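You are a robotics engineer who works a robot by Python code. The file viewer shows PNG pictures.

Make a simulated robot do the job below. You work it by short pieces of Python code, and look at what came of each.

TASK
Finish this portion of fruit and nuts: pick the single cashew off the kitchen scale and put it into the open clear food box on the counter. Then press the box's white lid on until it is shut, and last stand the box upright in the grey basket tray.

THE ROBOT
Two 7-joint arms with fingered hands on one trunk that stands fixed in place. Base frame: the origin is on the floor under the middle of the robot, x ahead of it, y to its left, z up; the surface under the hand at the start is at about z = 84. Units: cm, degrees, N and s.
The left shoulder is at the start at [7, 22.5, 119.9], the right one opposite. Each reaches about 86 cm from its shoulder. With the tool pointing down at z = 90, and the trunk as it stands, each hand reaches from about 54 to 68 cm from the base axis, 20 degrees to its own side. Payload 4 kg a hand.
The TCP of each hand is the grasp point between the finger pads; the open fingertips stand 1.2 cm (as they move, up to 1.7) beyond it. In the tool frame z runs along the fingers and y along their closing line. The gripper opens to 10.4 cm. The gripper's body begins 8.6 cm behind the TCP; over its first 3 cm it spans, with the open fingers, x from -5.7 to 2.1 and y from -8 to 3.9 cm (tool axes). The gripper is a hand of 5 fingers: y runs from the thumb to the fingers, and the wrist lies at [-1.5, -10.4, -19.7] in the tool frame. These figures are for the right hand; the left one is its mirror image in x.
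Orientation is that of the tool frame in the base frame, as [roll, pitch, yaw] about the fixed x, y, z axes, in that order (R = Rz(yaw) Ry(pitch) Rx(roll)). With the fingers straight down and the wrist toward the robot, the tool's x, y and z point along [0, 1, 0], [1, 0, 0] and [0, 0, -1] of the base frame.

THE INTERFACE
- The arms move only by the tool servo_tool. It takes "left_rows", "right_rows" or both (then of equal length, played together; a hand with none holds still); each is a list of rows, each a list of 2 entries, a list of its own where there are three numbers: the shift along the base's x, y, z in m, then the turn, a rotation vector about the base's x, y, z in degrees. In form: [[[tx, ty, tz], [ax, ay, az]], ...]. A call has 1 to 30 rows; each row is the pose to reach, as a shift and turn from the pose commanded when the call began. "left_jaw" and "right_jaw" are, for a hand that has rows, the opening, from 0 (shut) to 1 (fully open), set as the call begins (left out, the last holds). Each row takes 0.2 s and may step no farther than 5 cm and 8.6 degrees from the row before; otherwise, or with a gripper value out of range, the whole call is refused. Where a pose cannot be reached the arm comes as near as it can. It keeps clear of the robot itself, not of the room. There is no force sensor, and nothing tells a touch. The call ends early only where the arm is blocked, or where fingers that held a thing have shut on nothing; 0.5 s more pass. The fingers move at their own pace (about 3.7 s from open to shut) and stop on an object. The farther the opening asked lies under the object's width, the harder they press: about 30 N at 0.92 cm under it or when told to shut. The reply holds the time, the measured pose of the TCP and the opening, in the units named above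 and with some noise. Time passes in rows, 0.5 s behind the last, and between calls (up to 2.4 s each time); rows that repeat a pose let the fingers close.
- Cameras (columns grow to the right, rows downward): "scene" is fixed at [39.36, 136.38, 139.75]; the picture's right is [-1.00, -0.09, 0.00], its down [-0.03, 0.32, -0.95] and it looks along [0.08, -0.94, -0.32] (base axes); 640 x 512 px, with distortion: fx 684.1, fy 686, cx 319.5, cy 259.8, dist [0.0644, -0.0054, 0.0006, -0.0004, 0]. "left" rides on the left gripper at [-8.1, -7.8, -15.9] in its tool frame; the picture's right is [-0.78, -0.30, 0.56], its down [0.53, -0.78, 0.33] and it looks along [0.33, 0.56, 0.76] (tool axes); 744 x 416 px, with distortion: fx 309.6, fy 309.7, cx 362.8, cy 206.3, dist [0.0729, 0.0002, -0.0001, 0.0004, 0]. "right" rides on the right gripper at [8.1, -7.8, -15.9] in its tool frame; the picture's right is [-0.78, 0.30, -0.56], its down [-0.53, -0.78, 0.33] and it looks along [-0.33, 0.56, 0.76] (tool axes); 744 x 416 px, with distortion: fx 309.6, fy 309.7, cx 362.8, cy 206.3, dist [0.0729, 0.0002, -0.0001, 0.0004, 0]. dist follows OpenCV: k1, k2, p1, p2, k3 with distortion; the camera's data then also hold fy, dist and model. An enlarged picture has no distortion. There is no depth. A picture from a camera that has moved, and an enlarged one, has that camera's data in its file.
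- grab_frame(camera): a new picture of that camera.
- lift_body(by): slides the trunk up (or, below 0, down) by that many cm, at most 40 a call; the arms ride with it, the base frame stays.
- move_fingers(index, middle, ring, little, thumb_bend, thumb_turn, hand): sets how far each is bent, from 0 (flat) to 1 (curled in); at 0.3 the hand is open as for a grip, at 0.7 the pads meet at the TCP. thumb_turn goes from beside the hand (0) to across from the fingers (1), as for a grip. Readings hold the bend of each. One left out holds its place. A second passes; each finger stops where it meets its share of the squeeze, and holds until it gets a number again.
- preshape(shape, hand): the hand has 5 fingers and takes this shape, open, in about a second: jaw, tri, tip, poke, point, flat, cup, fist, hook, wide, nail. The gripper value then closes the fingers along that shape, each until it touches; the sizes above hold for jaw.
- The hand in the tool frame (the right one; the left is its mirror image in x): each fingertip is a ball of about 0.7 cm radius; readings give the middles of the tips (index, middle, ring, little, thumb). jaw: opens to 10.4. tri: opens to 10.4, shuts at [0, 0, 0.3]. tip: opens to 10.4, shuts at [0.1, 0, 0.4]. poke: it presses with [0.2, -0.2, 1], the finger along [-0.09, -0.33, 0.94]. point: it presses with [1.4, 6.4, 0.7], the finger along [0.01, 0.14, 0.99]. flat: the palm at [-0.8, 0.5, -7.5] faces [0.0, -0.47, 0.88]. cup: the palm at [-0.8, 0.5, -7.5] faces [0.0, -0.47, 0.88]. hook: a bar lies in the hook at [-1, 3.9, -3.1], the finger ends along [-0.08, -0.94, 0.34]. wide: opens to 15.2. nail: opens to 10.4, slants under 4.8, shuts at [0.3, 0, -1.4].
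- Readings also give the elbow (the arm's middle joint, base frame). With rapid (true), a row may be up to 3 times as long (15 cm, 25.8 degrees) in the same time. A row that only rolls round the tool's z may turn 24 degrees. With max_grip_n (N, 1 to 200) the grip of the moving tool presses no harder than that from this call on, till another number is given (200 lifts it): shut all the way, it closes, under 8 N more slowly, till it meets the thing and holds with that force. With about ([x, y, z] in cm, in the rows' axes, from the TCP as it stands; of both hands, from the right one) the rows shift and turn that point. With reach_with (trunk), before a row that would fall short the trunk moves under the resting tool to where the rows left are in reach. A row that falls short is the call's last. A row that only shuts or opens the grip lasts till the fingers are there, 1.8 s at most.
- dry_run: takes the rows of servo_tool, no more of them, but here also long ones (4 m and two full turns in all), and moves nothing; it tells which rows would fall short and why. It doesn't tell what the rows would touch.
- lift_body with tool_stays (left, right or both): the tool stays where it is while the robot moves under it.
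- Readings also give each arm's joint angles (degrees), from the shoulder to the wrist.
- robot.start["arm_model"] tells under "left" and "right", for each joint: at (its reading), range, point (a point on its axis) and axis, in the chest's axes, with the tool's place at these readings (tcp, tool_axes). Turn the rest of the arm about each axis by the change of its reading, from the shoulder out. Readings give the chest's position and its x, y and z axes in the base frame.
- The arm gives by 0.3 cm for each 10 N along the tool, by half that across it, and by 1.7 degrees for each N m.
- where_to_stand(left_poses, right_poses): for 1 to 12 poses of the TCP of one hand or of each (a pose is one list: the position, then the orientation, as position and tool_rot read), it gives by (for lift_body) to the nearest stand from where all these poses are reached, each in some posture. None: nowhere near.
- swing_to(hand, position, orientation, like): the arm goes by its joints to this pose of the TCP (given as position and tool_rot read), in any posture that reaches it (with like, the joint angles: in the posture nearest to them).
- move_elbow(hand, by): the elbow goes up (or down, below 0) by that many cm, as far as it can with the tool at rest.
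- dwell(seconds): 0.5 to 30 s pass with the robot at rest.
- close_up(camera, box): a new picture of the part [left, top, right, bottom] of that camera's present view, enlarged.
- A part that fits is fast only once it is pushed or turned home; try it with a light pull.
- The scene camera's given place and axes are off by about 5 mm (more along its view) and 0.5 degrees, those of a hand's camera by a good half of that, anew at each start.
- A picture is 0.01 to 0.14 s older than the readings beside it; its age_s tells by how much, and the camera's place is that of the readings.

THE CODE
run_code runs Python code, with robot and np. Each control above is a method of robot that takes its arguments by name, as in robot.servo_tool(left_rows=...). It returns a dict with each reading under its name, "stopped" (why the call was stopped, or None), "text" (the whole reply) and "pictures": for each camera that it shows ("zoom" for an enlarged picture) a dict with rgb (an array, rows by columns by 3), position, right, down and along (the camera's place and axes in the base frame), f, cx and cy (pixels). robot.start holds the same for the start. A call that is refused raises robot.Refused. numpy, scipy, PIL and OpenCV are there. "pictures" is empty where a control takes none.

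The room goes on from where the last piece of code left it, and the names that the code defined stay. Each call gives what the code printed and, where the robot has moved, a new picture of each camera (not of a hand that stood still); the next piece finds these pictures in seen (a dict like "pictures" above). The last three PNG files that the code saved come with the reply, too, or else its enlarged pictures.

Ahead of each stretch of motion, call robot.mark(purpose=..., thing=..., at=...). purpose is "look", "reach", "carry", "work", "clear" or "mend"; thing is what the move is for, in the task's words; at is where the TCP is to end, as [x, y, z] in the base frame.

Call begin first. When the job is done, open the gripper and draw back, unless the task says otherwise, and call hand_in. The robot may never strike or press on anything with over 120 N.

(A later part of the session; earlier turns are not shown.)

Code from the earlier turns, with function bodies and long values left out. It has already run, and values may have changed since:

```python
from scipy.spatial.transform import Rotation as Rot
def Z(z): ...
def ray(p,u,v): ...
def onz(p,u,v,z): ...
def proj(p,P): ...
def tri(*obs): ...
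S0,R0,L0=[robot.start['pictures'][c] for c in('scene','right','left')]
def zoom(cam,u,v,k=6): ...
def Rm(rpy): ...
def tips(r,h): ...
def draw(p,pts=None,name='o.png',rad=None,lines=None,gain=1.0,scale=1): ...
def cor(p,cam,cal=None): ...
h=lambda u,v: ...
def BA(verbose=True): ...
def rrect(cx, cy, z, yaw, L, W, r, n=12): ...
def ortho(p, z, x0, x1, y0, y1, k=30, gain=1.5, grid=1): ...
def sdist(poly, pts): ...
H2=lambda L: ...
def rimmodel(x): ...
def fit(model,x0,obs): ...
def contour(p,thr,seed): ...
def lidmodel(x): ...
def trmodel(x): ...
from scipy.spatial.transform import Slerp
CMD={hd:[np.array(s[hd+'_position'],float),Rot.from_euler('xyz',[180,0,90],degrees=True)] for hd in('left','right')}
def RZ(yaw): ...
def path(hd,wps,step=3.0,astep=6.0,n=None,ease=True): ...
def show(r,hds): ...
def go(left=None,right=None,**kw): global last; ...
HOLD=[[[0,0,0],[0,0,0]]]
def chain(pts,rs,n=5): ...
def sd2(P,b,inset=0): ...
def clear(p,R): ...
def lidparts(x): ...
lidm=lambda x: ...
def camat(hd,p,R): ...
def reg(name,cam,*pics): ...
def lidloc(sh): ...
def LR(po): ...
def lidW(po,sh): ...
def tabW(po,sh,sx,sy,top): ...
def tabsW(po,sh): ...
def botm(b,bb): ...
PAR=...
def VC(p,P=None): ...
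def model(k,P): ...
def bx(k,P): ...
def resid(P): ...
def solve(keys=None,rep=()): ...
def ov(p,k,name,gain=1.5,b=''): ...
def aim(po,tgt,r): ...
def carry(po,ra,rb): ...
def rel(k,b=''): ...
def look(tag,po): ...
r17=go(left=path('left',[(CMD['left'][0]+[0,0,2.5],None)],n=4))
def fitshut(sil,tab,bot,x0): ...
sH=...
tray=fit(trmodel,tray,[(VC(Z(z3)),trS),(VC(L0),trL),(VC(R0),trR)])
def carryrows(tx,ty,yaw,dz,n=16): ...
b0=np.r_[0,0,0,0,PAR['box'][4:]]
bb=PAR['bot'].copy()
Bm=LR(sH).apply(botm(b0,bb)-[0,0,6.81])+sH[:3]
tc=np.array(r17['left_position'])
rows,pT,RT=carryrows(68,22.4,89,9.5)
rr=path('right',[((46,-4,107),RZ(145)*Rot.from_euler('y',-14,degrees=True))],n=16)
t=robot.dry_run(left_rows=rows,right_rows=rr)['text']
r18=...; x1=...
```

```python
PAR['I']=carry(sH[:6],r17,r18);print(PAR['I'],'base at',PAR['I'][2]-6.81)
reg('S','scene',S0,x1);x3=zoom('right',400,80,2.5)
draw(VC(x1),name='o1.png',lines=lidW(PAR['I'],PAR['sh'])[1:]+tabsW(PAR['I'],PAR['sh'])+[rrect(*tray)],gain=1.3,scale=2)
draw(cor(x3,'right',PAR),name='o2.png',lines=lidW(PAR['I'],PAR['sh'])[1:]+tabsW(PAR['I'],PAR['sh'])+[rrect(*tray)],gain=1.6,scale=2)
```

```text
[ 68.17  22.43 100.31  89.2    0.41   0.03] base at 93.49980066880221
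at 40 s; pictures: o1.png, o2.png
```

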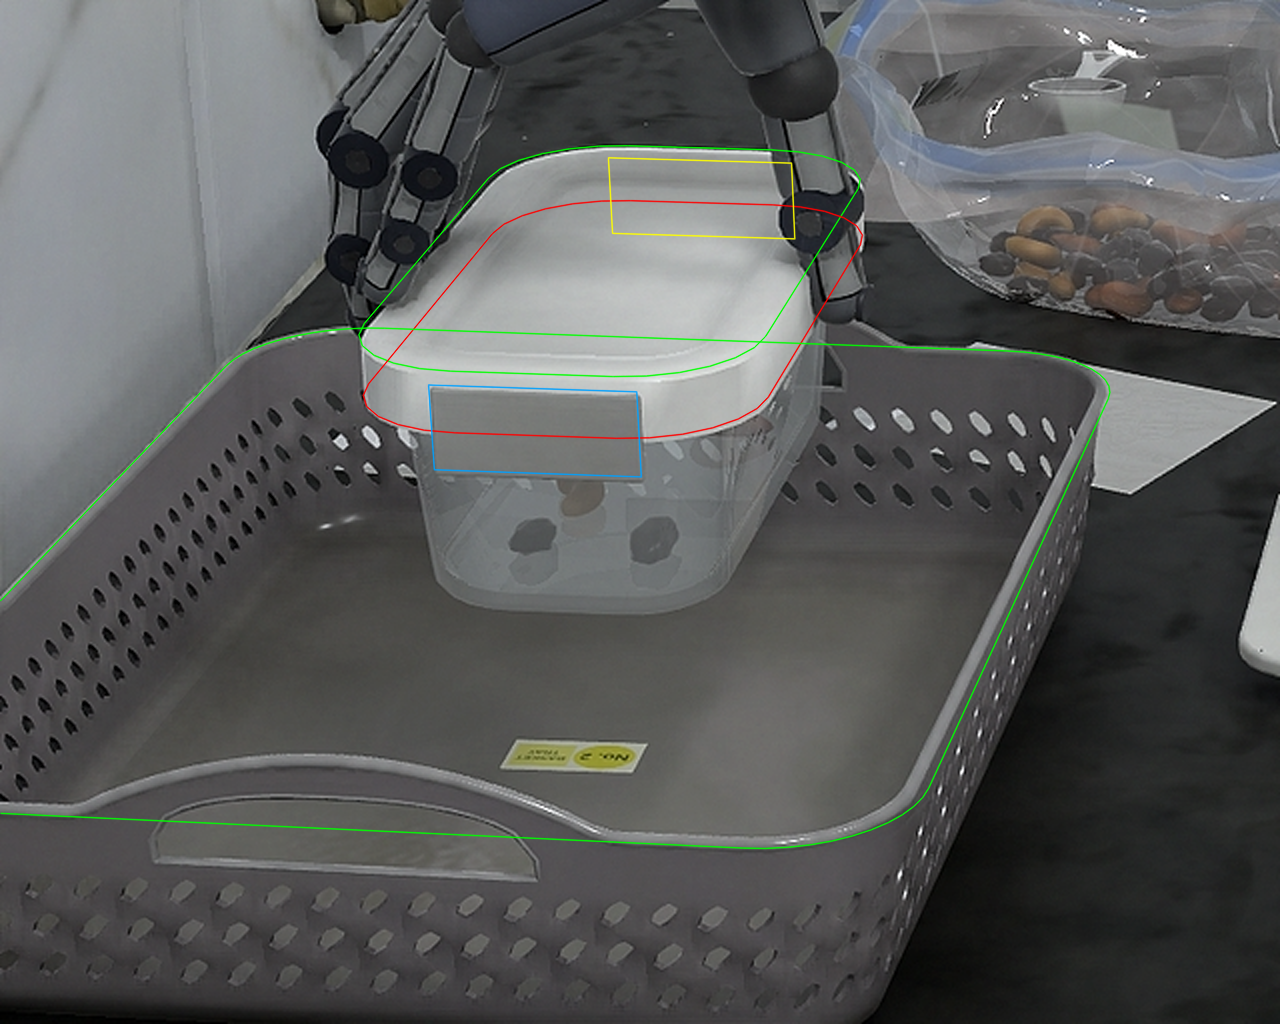

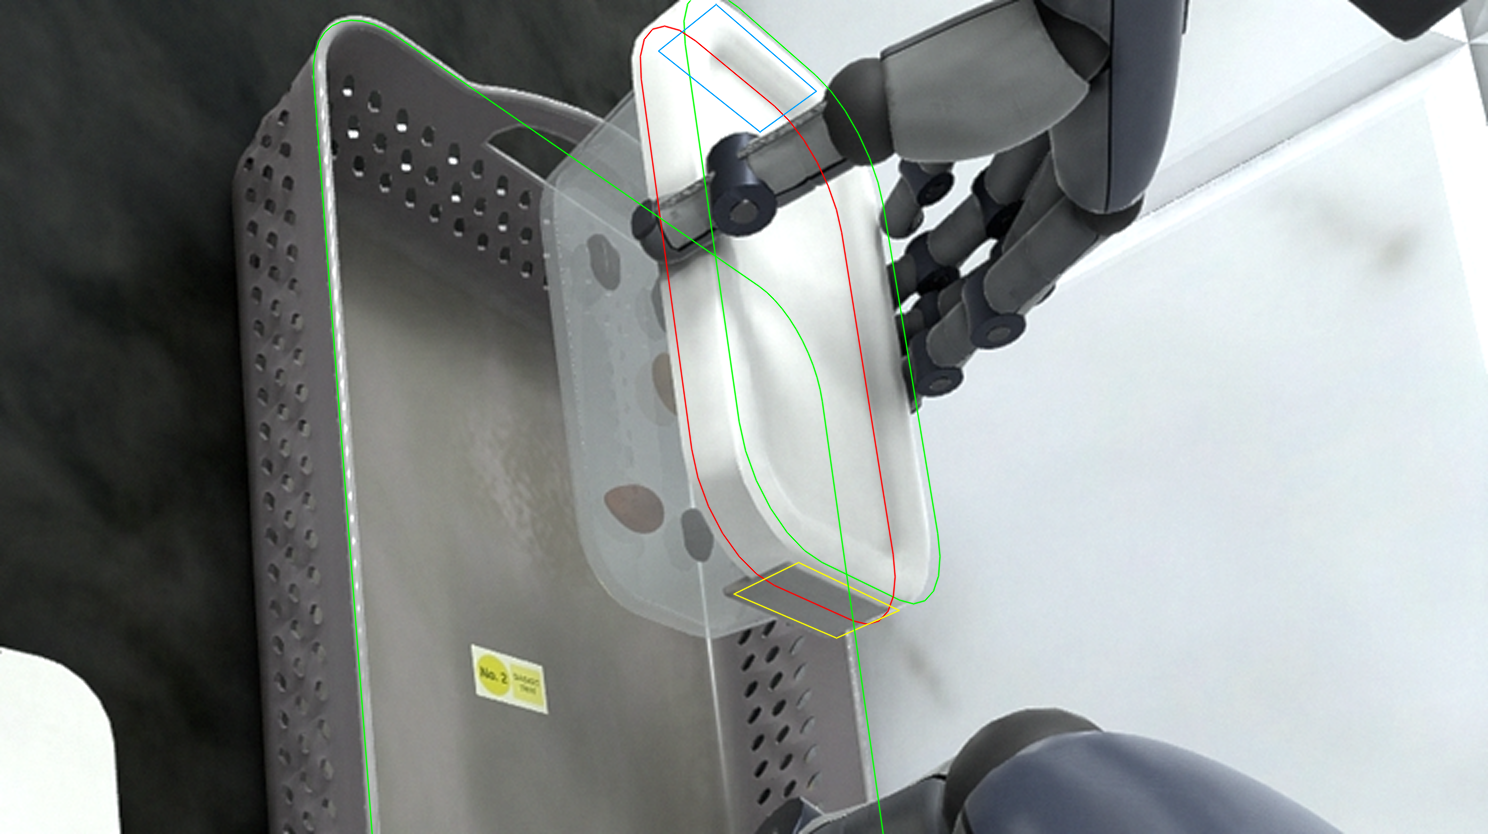

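```python
r19=robot.lift_body(by=-9.4)
for k in CMD: CMD[k][0]=CMD[k][0]-[0,0,9.4]
show(r19,['left','right'])
PAR['J']=carry(sH[:6],r17,r19);print(PAR['J'],'base at',PAR['J'][2]-6.81)
y1=zoom('scene',212,330,3.6);y2=zoom('left',440,270,1.5);y3=zoom('right',420,80,2.5)
draw(y1,name='o1.png',gain=1.4,scale=2);draw(y2,name='o2.png',gain=1.5,scale=2);draw(y3,name='o3.png',gain=1.6,scale=2)
```

```text
t 41.3 stopped None
left pos [68.02, 22.66, 90.53] cmd [67.79 22.54 90.41] rot [179.0, 5.6, 88.9] gap 9.4 bend [0.32, 0.33, 0.33, 0.39, 0.36, 0.99]
 tips tool [[-0.72, 5.56, 0.44], [1.07, 5.55, 0.4], [2.77, 5.6, 0.01], [4.15, 4.77, -1.53], [0.1, -5.22, 0.33]]
 tips base [[73.57, 21.8, 90.26], [73.59, 23.59, 90.12], [73.67, 25.32, 90.35], [72.84, 26.86, 91.73], [62.81, 22.82, 90.1]]
 joints [-61.4, 145.4, 42.3, 83.8, 90.7, -32.6, 53.1] elbow [32.1, 39.99, 122.1] chest [-0.01, -0.02, 109.88]
right pos [46.08, -4.19, 97.51] cmd [46.  -4.  97.6] rot [180.0, 13.9, 145.2] gap 9.93 bend [0.31, 0.93, 0.95, 0.96, 0.33, 0.97]
 tips tool [[0.07, 5.72, 0.19], [-0.89, -0.42, -4.76], [-2.52, -0.69, -5.45], [-3.58, -0.76, -6.28], [-0.05, -6.02, 0.22]]
 tips base [[49.33, 0.52, 97.31], [45.61, -4.38, 102.34], [46.62, -5.41, 103.41], [47.26, -5.94, 104.47], [42.73, -9.19, 97.31]]
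 joints [127.4, 34.2, -116.5, 124.5, -101.8, 45.7, -141.0] elbow [29.92, -39.9, 126.07] chest [-0.01, -0.02, 109.88]
[68.32 22.46 90.94 89.3   0.41  0.03] base at 84.1298006688022
at 41 s; pictures: scene, right, left, o1.png, o2.png, o3.png
```

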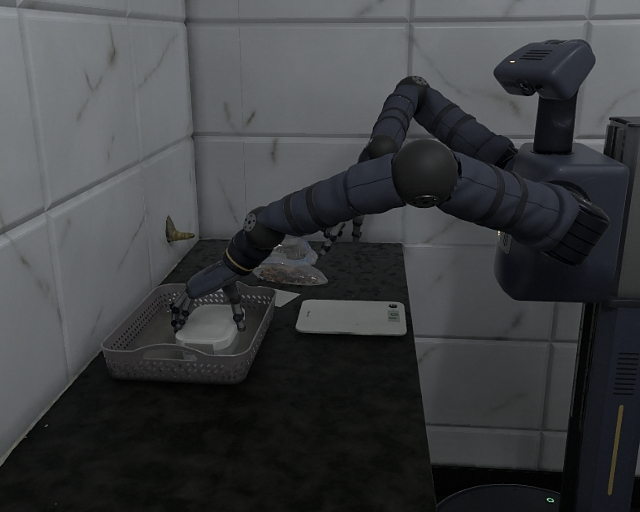

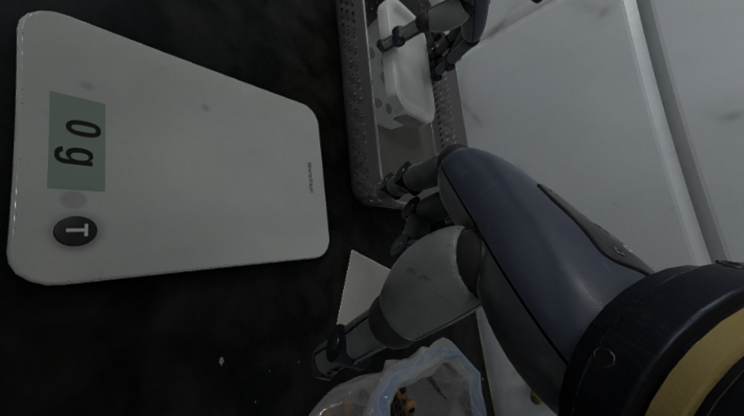

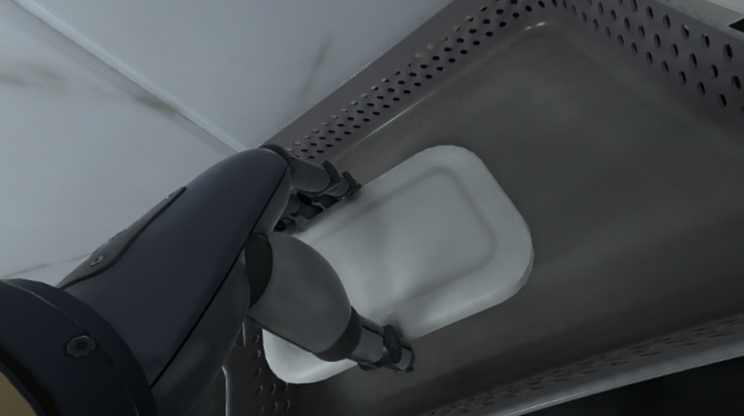

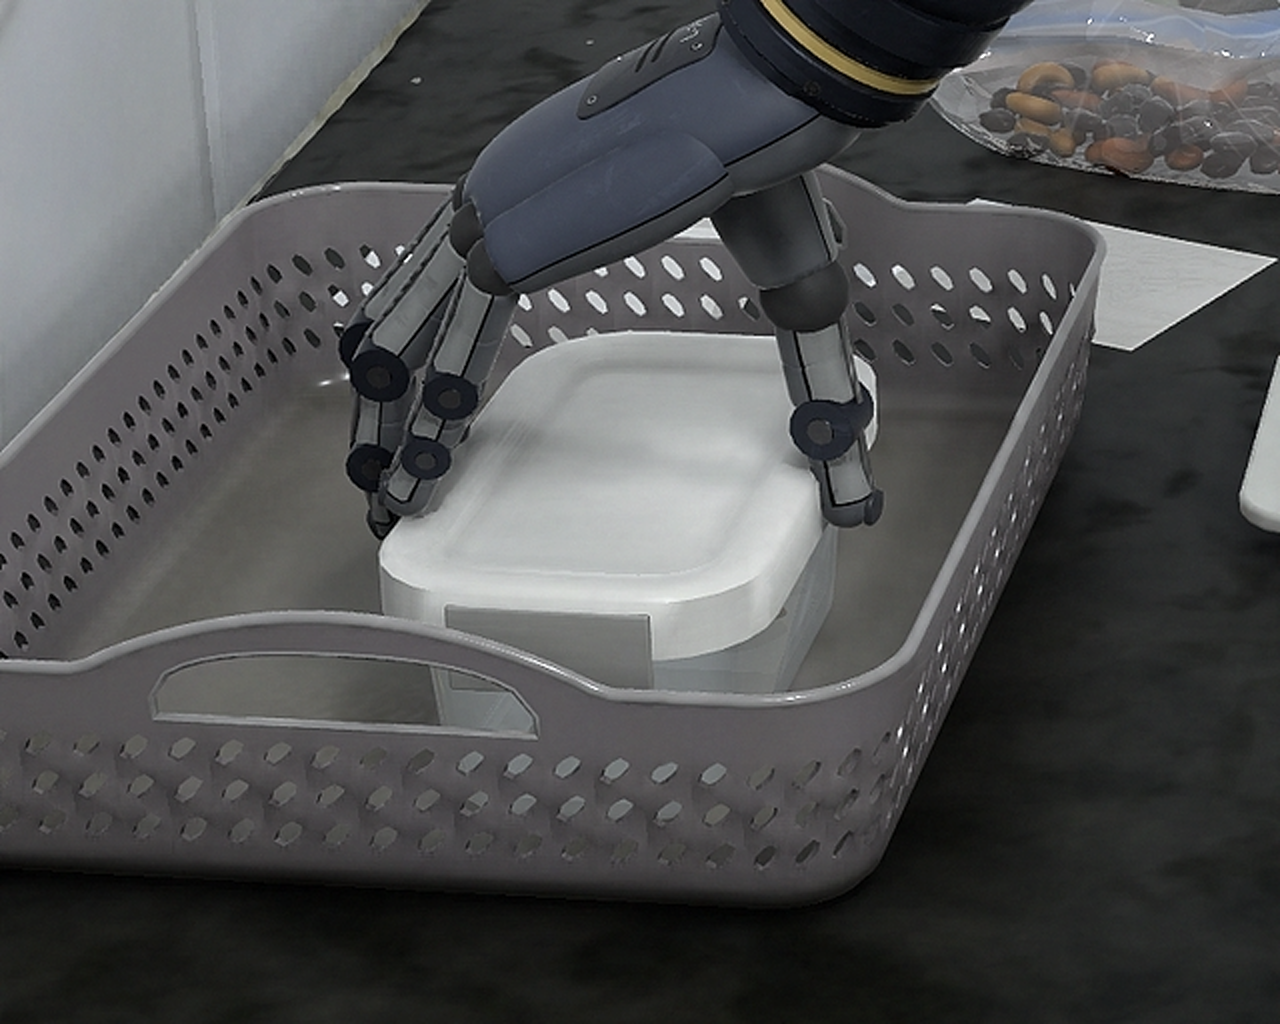

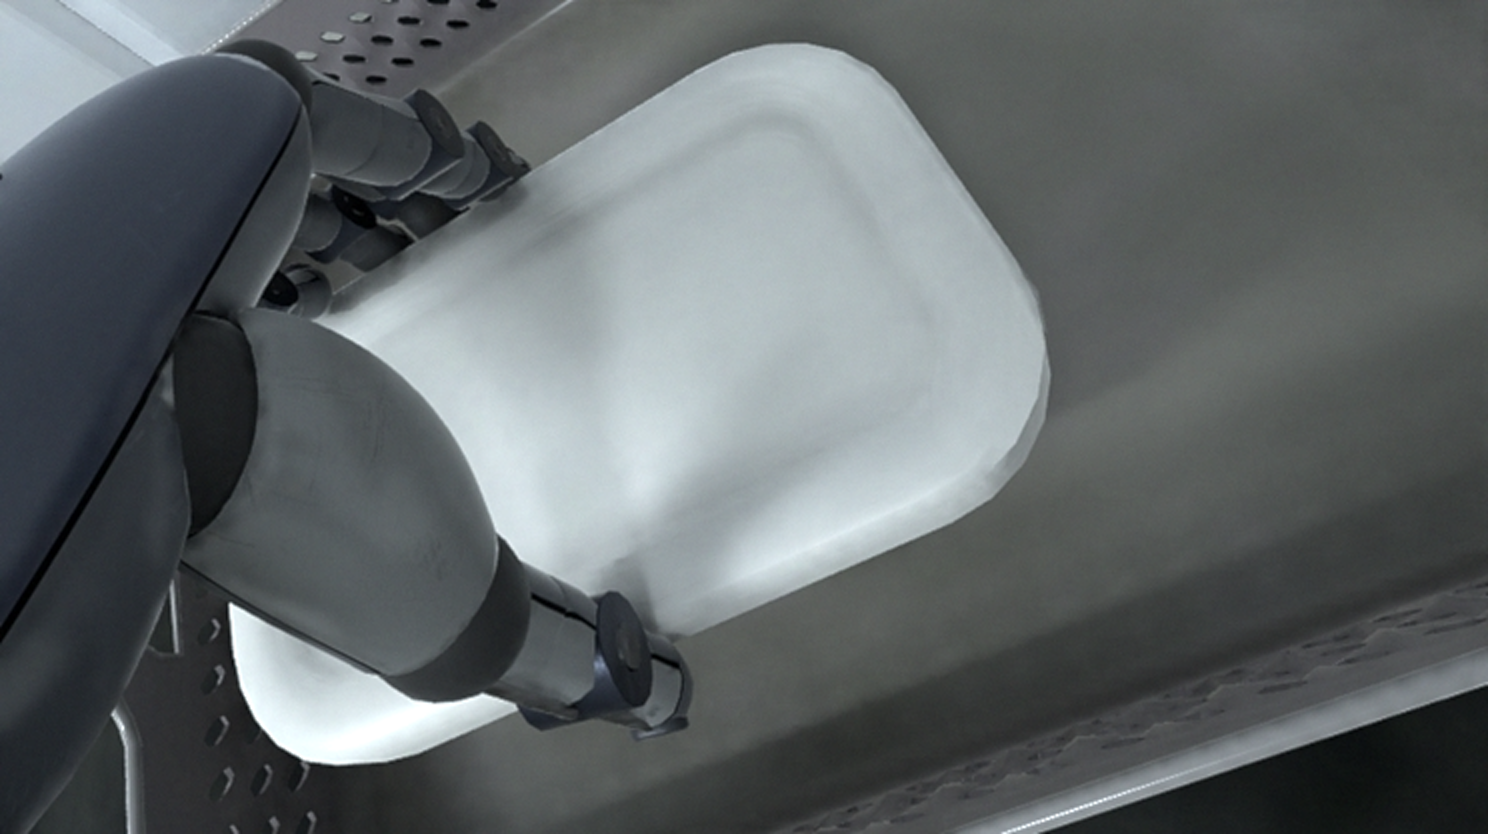

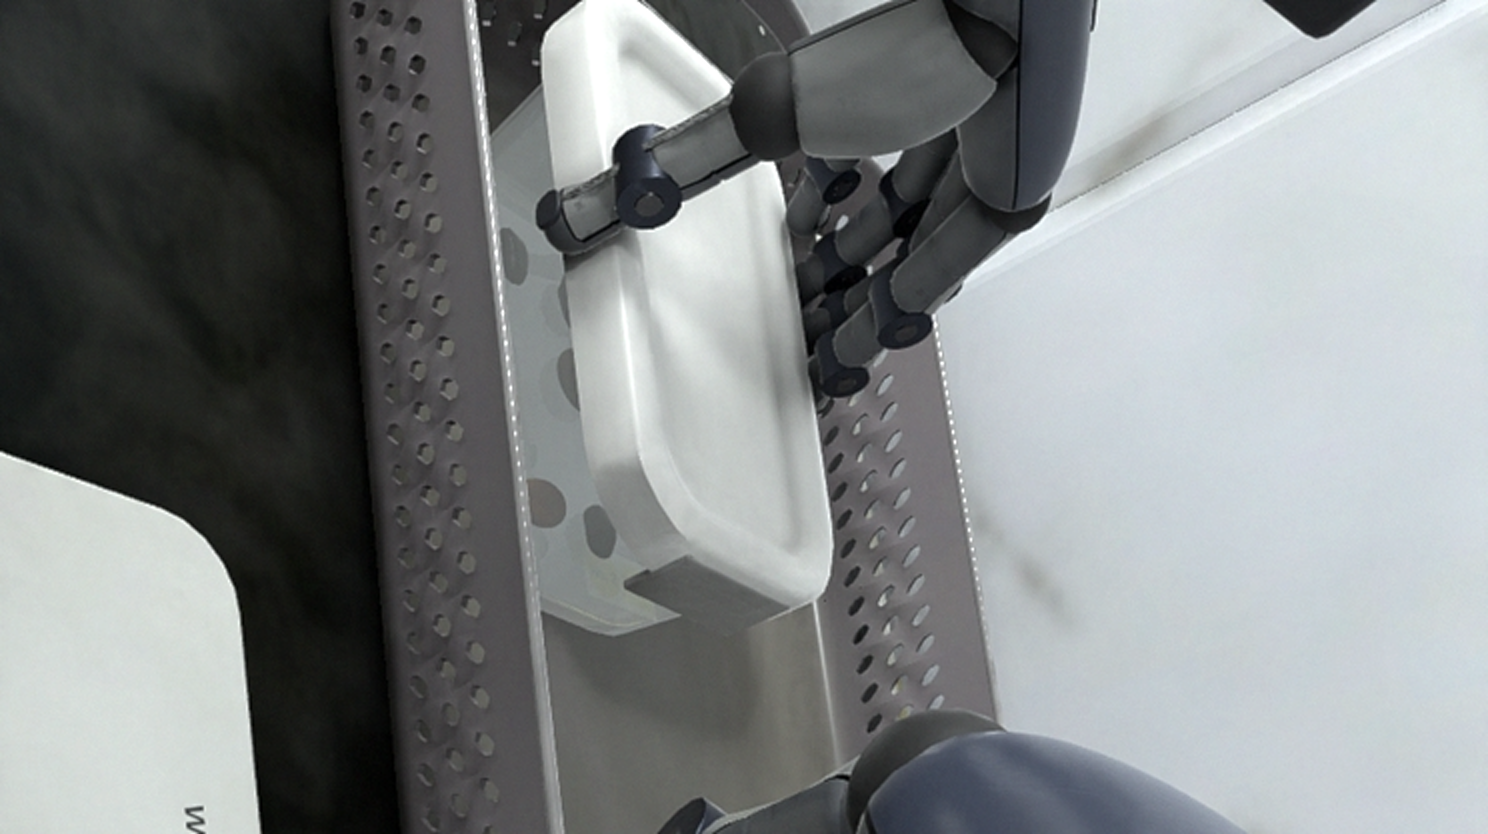

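```python
c=CMD['left'][0].copy()
rows=path('left',[(c+[0,0.2,5],None),((57,29,106),RZ(90))])
t=robot.dry_run(left_rows=rows)['text'];print(t)
if t.startswith('every row'):
    robot.mark(purpose='clear',thing='food box',at=[57,29,106])
    r20=go(left=HOLD,left_jaw=11.5/15.2)
    if r20['left_finger_gap']>10.9:
        r21=go(left=rows)
        y1=zoom('scene',212,335,4.2);draw(y1,name='o1.png',gain=1.4,scale=2)
        y3=zoom('right',420,80,2.5);draw(y3,name='o3.png',gain=1.6,scale=2)
        q=proj(cor(robot.grab_frame(camera='left')['pictures']['left'],'left',PAR),[68.2,22.4,88])[0]
        y2=zoom('left',q[0],q[1],1.8);draw(y2,name='o2.png',gain=1.7,scale=2)
```

```text
every row is in reach
left fingertips at the last pose, as now bent (base frame): [[62.7, 28.5, 105.7], [62.6, 30.2, 105.7], [62.7, 31.8, 106.1], [61.9, 33.3, 107.6], [51.8, 29.2, 105.8]]
t 42.8 stopped None
left pos [67.86, 22.62, 90.47] cmd [67.79 22.54 90.41] rot [179.0, 5.6, 88.9] gap 11.52 bend [0.27, 0.27, 0.26, 0.25, 0.12, 0.97]
 tips tool [[-0.6, 6.51, -0.01], [1.1, 6.39, 0.14], [2.67, 6.46, -0.27], [4.34, 6.1, -2.21], [0.03, -6.56, -0.23]]
 tips base [[74.36, 21.91, 90.65], [74.27, 23.59, 90.33], [74.36, 25.19, 90.59], [74.01, 27.05, 92.35], [61.3, 22.79, 90.58]]
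 joints [-61.4, 145.4, 42.2, 83.9, 90.4, -32.5, 53.4] elbow [32.1, 39.99, 122.1] chest [-0.01, -0.02, 109.88]
t 44.9 stopped None
left pos [57.06, 29.12, 106.0] cmd [ 57.  29. 106.] rot [180.0, 0.2, 89.8] gap 11.51 bend [0.27, 0.27, 0.26, 0.24, 0.12, 0.97]
 tips tool [[-0.67, 6.37, -0.07], [1.1, 6.39, 0.14], [2.67, 6.46, -0.27], [4.22, 6.18, -2.39], [0.03, -6.56, -0.23]]
 tips base [[63.43, 28.43, 106.07], [63.45, 30.2, 105.86], [63.53, 31.77, 106.26], [63.25, 33.33, 108.38], [50.5, 29.17, 106.23]]
 joints [-33.2, 129.7, 41.3, 102.1, 97.1, -55.2, 44.0] elbow [20.43, 46.99, 127.56] chest [-0.05, -0.0, 109.88]
at 45 s; pictures: scene, left, o1.png, o3.png, o2.png
```

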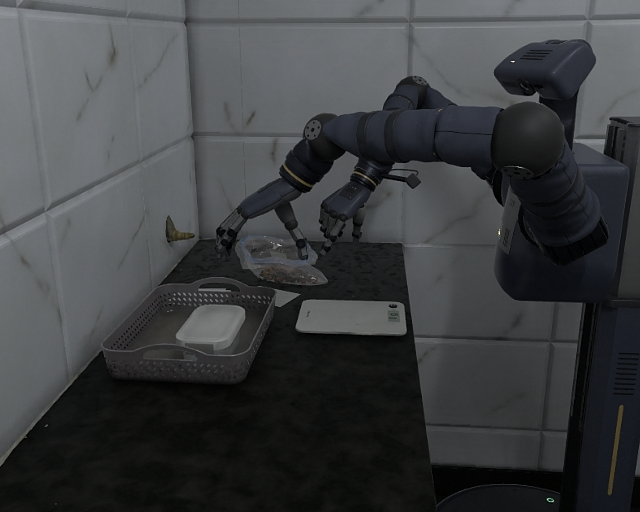

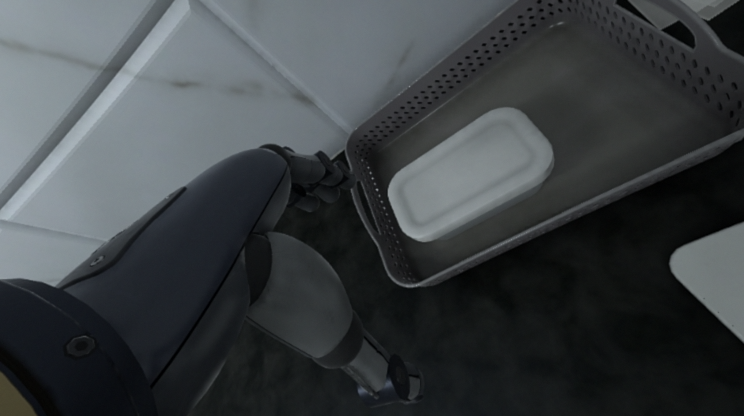

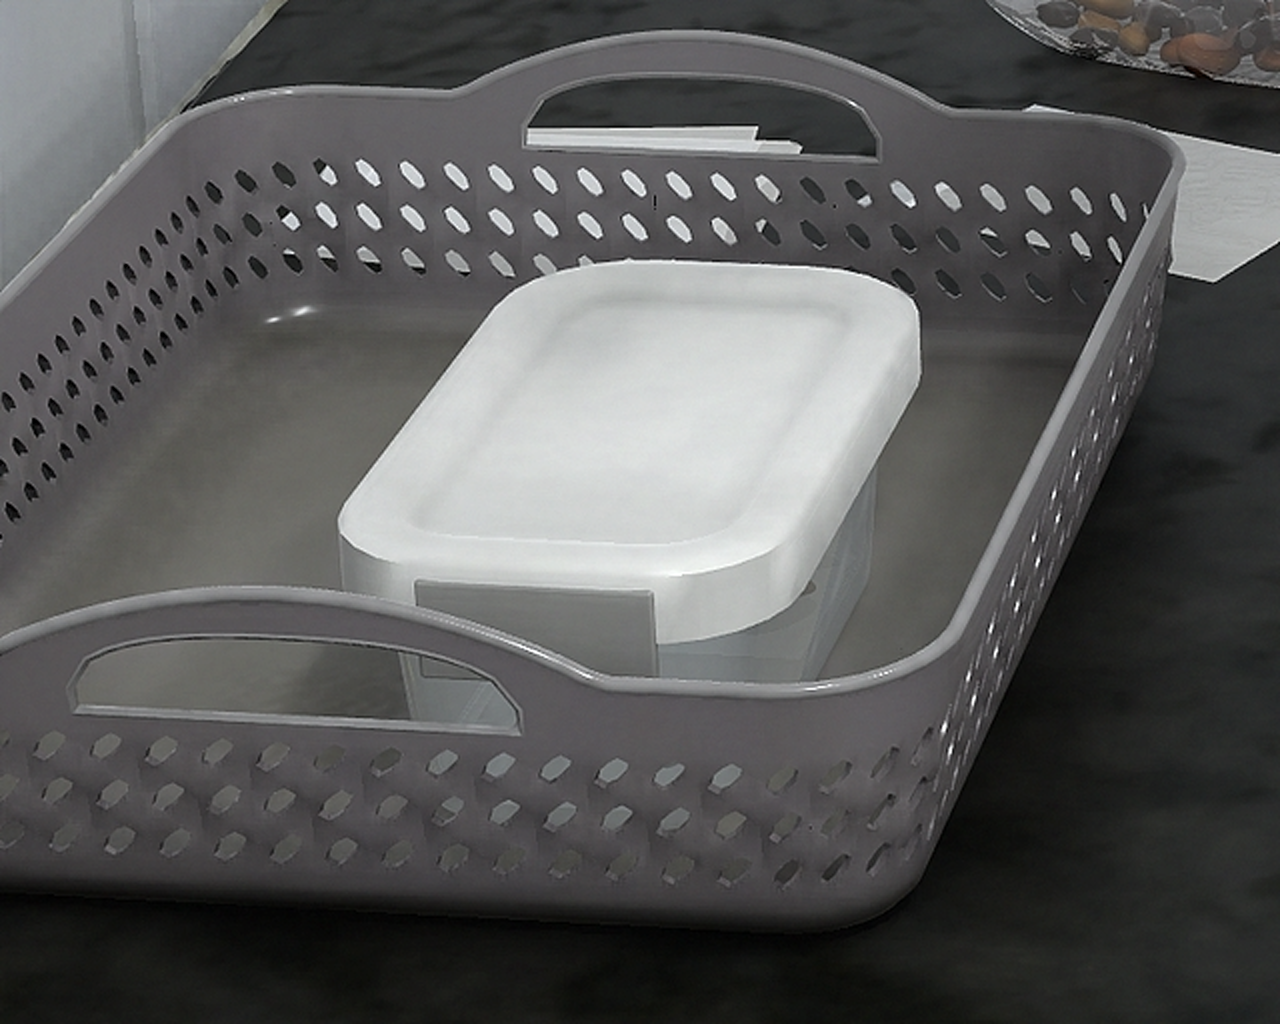

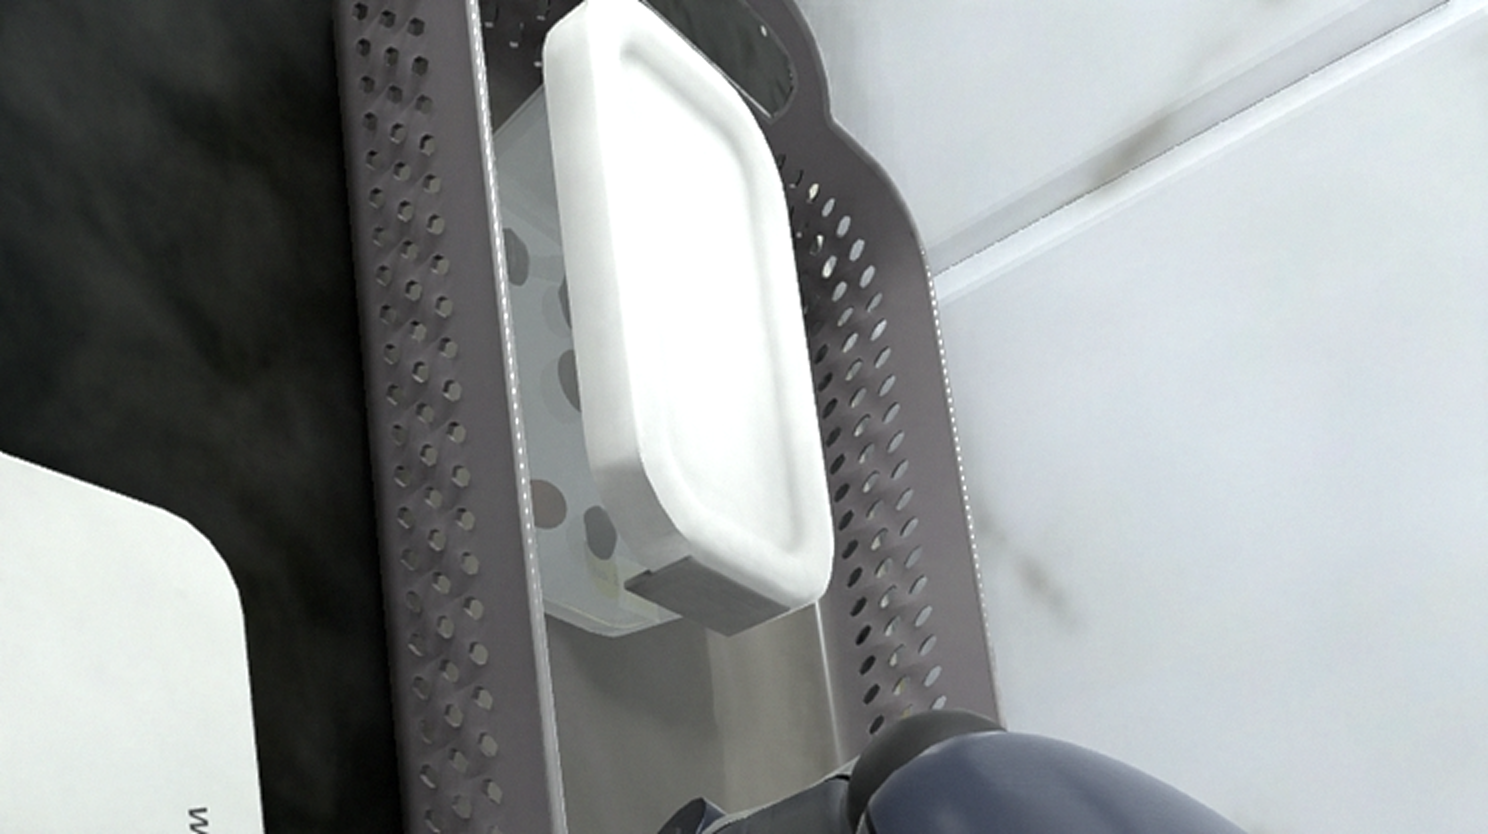

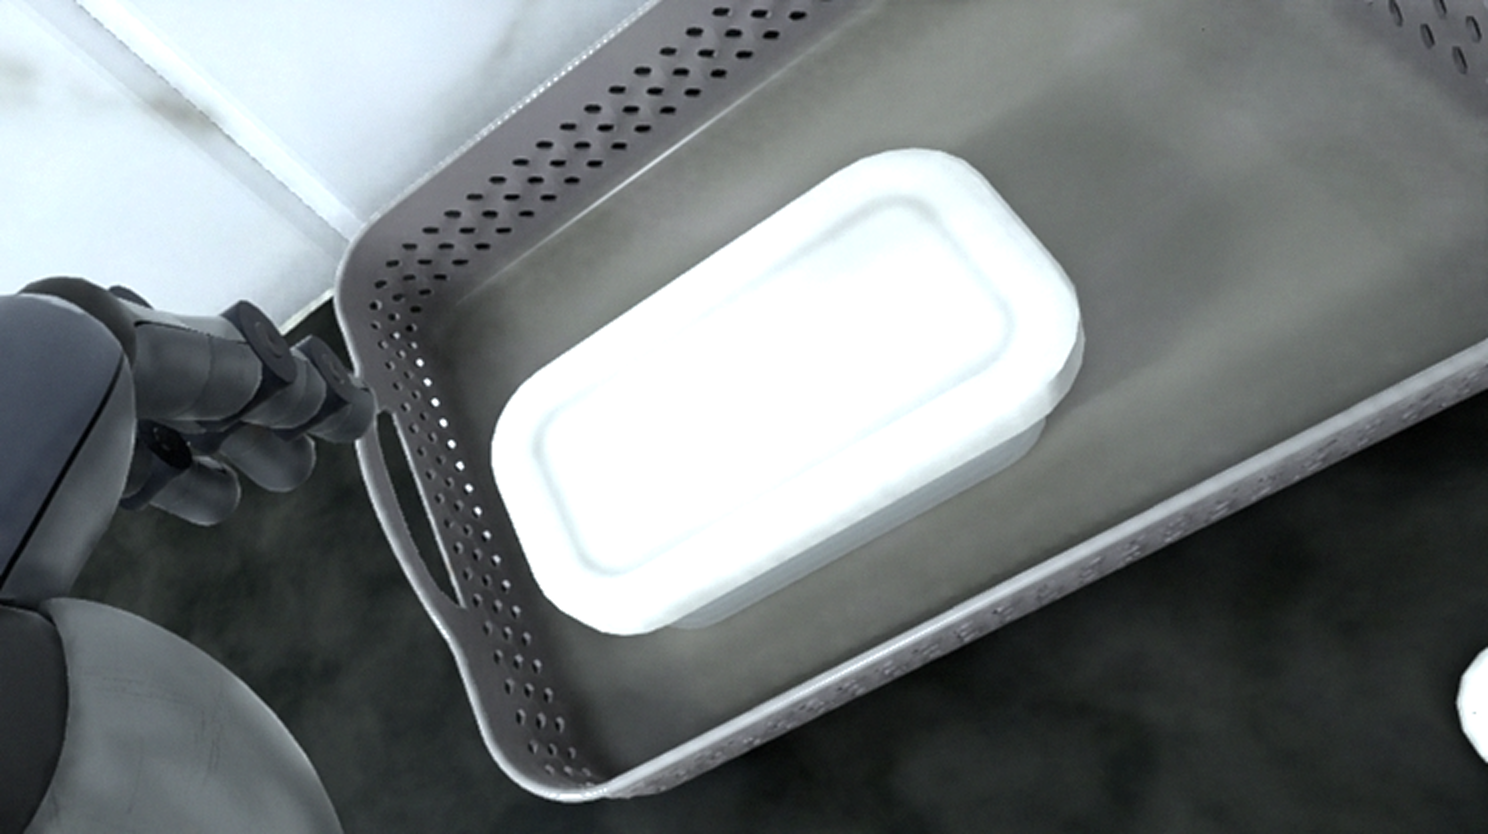

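Request:
hand_in()

```text
Handed in.
```

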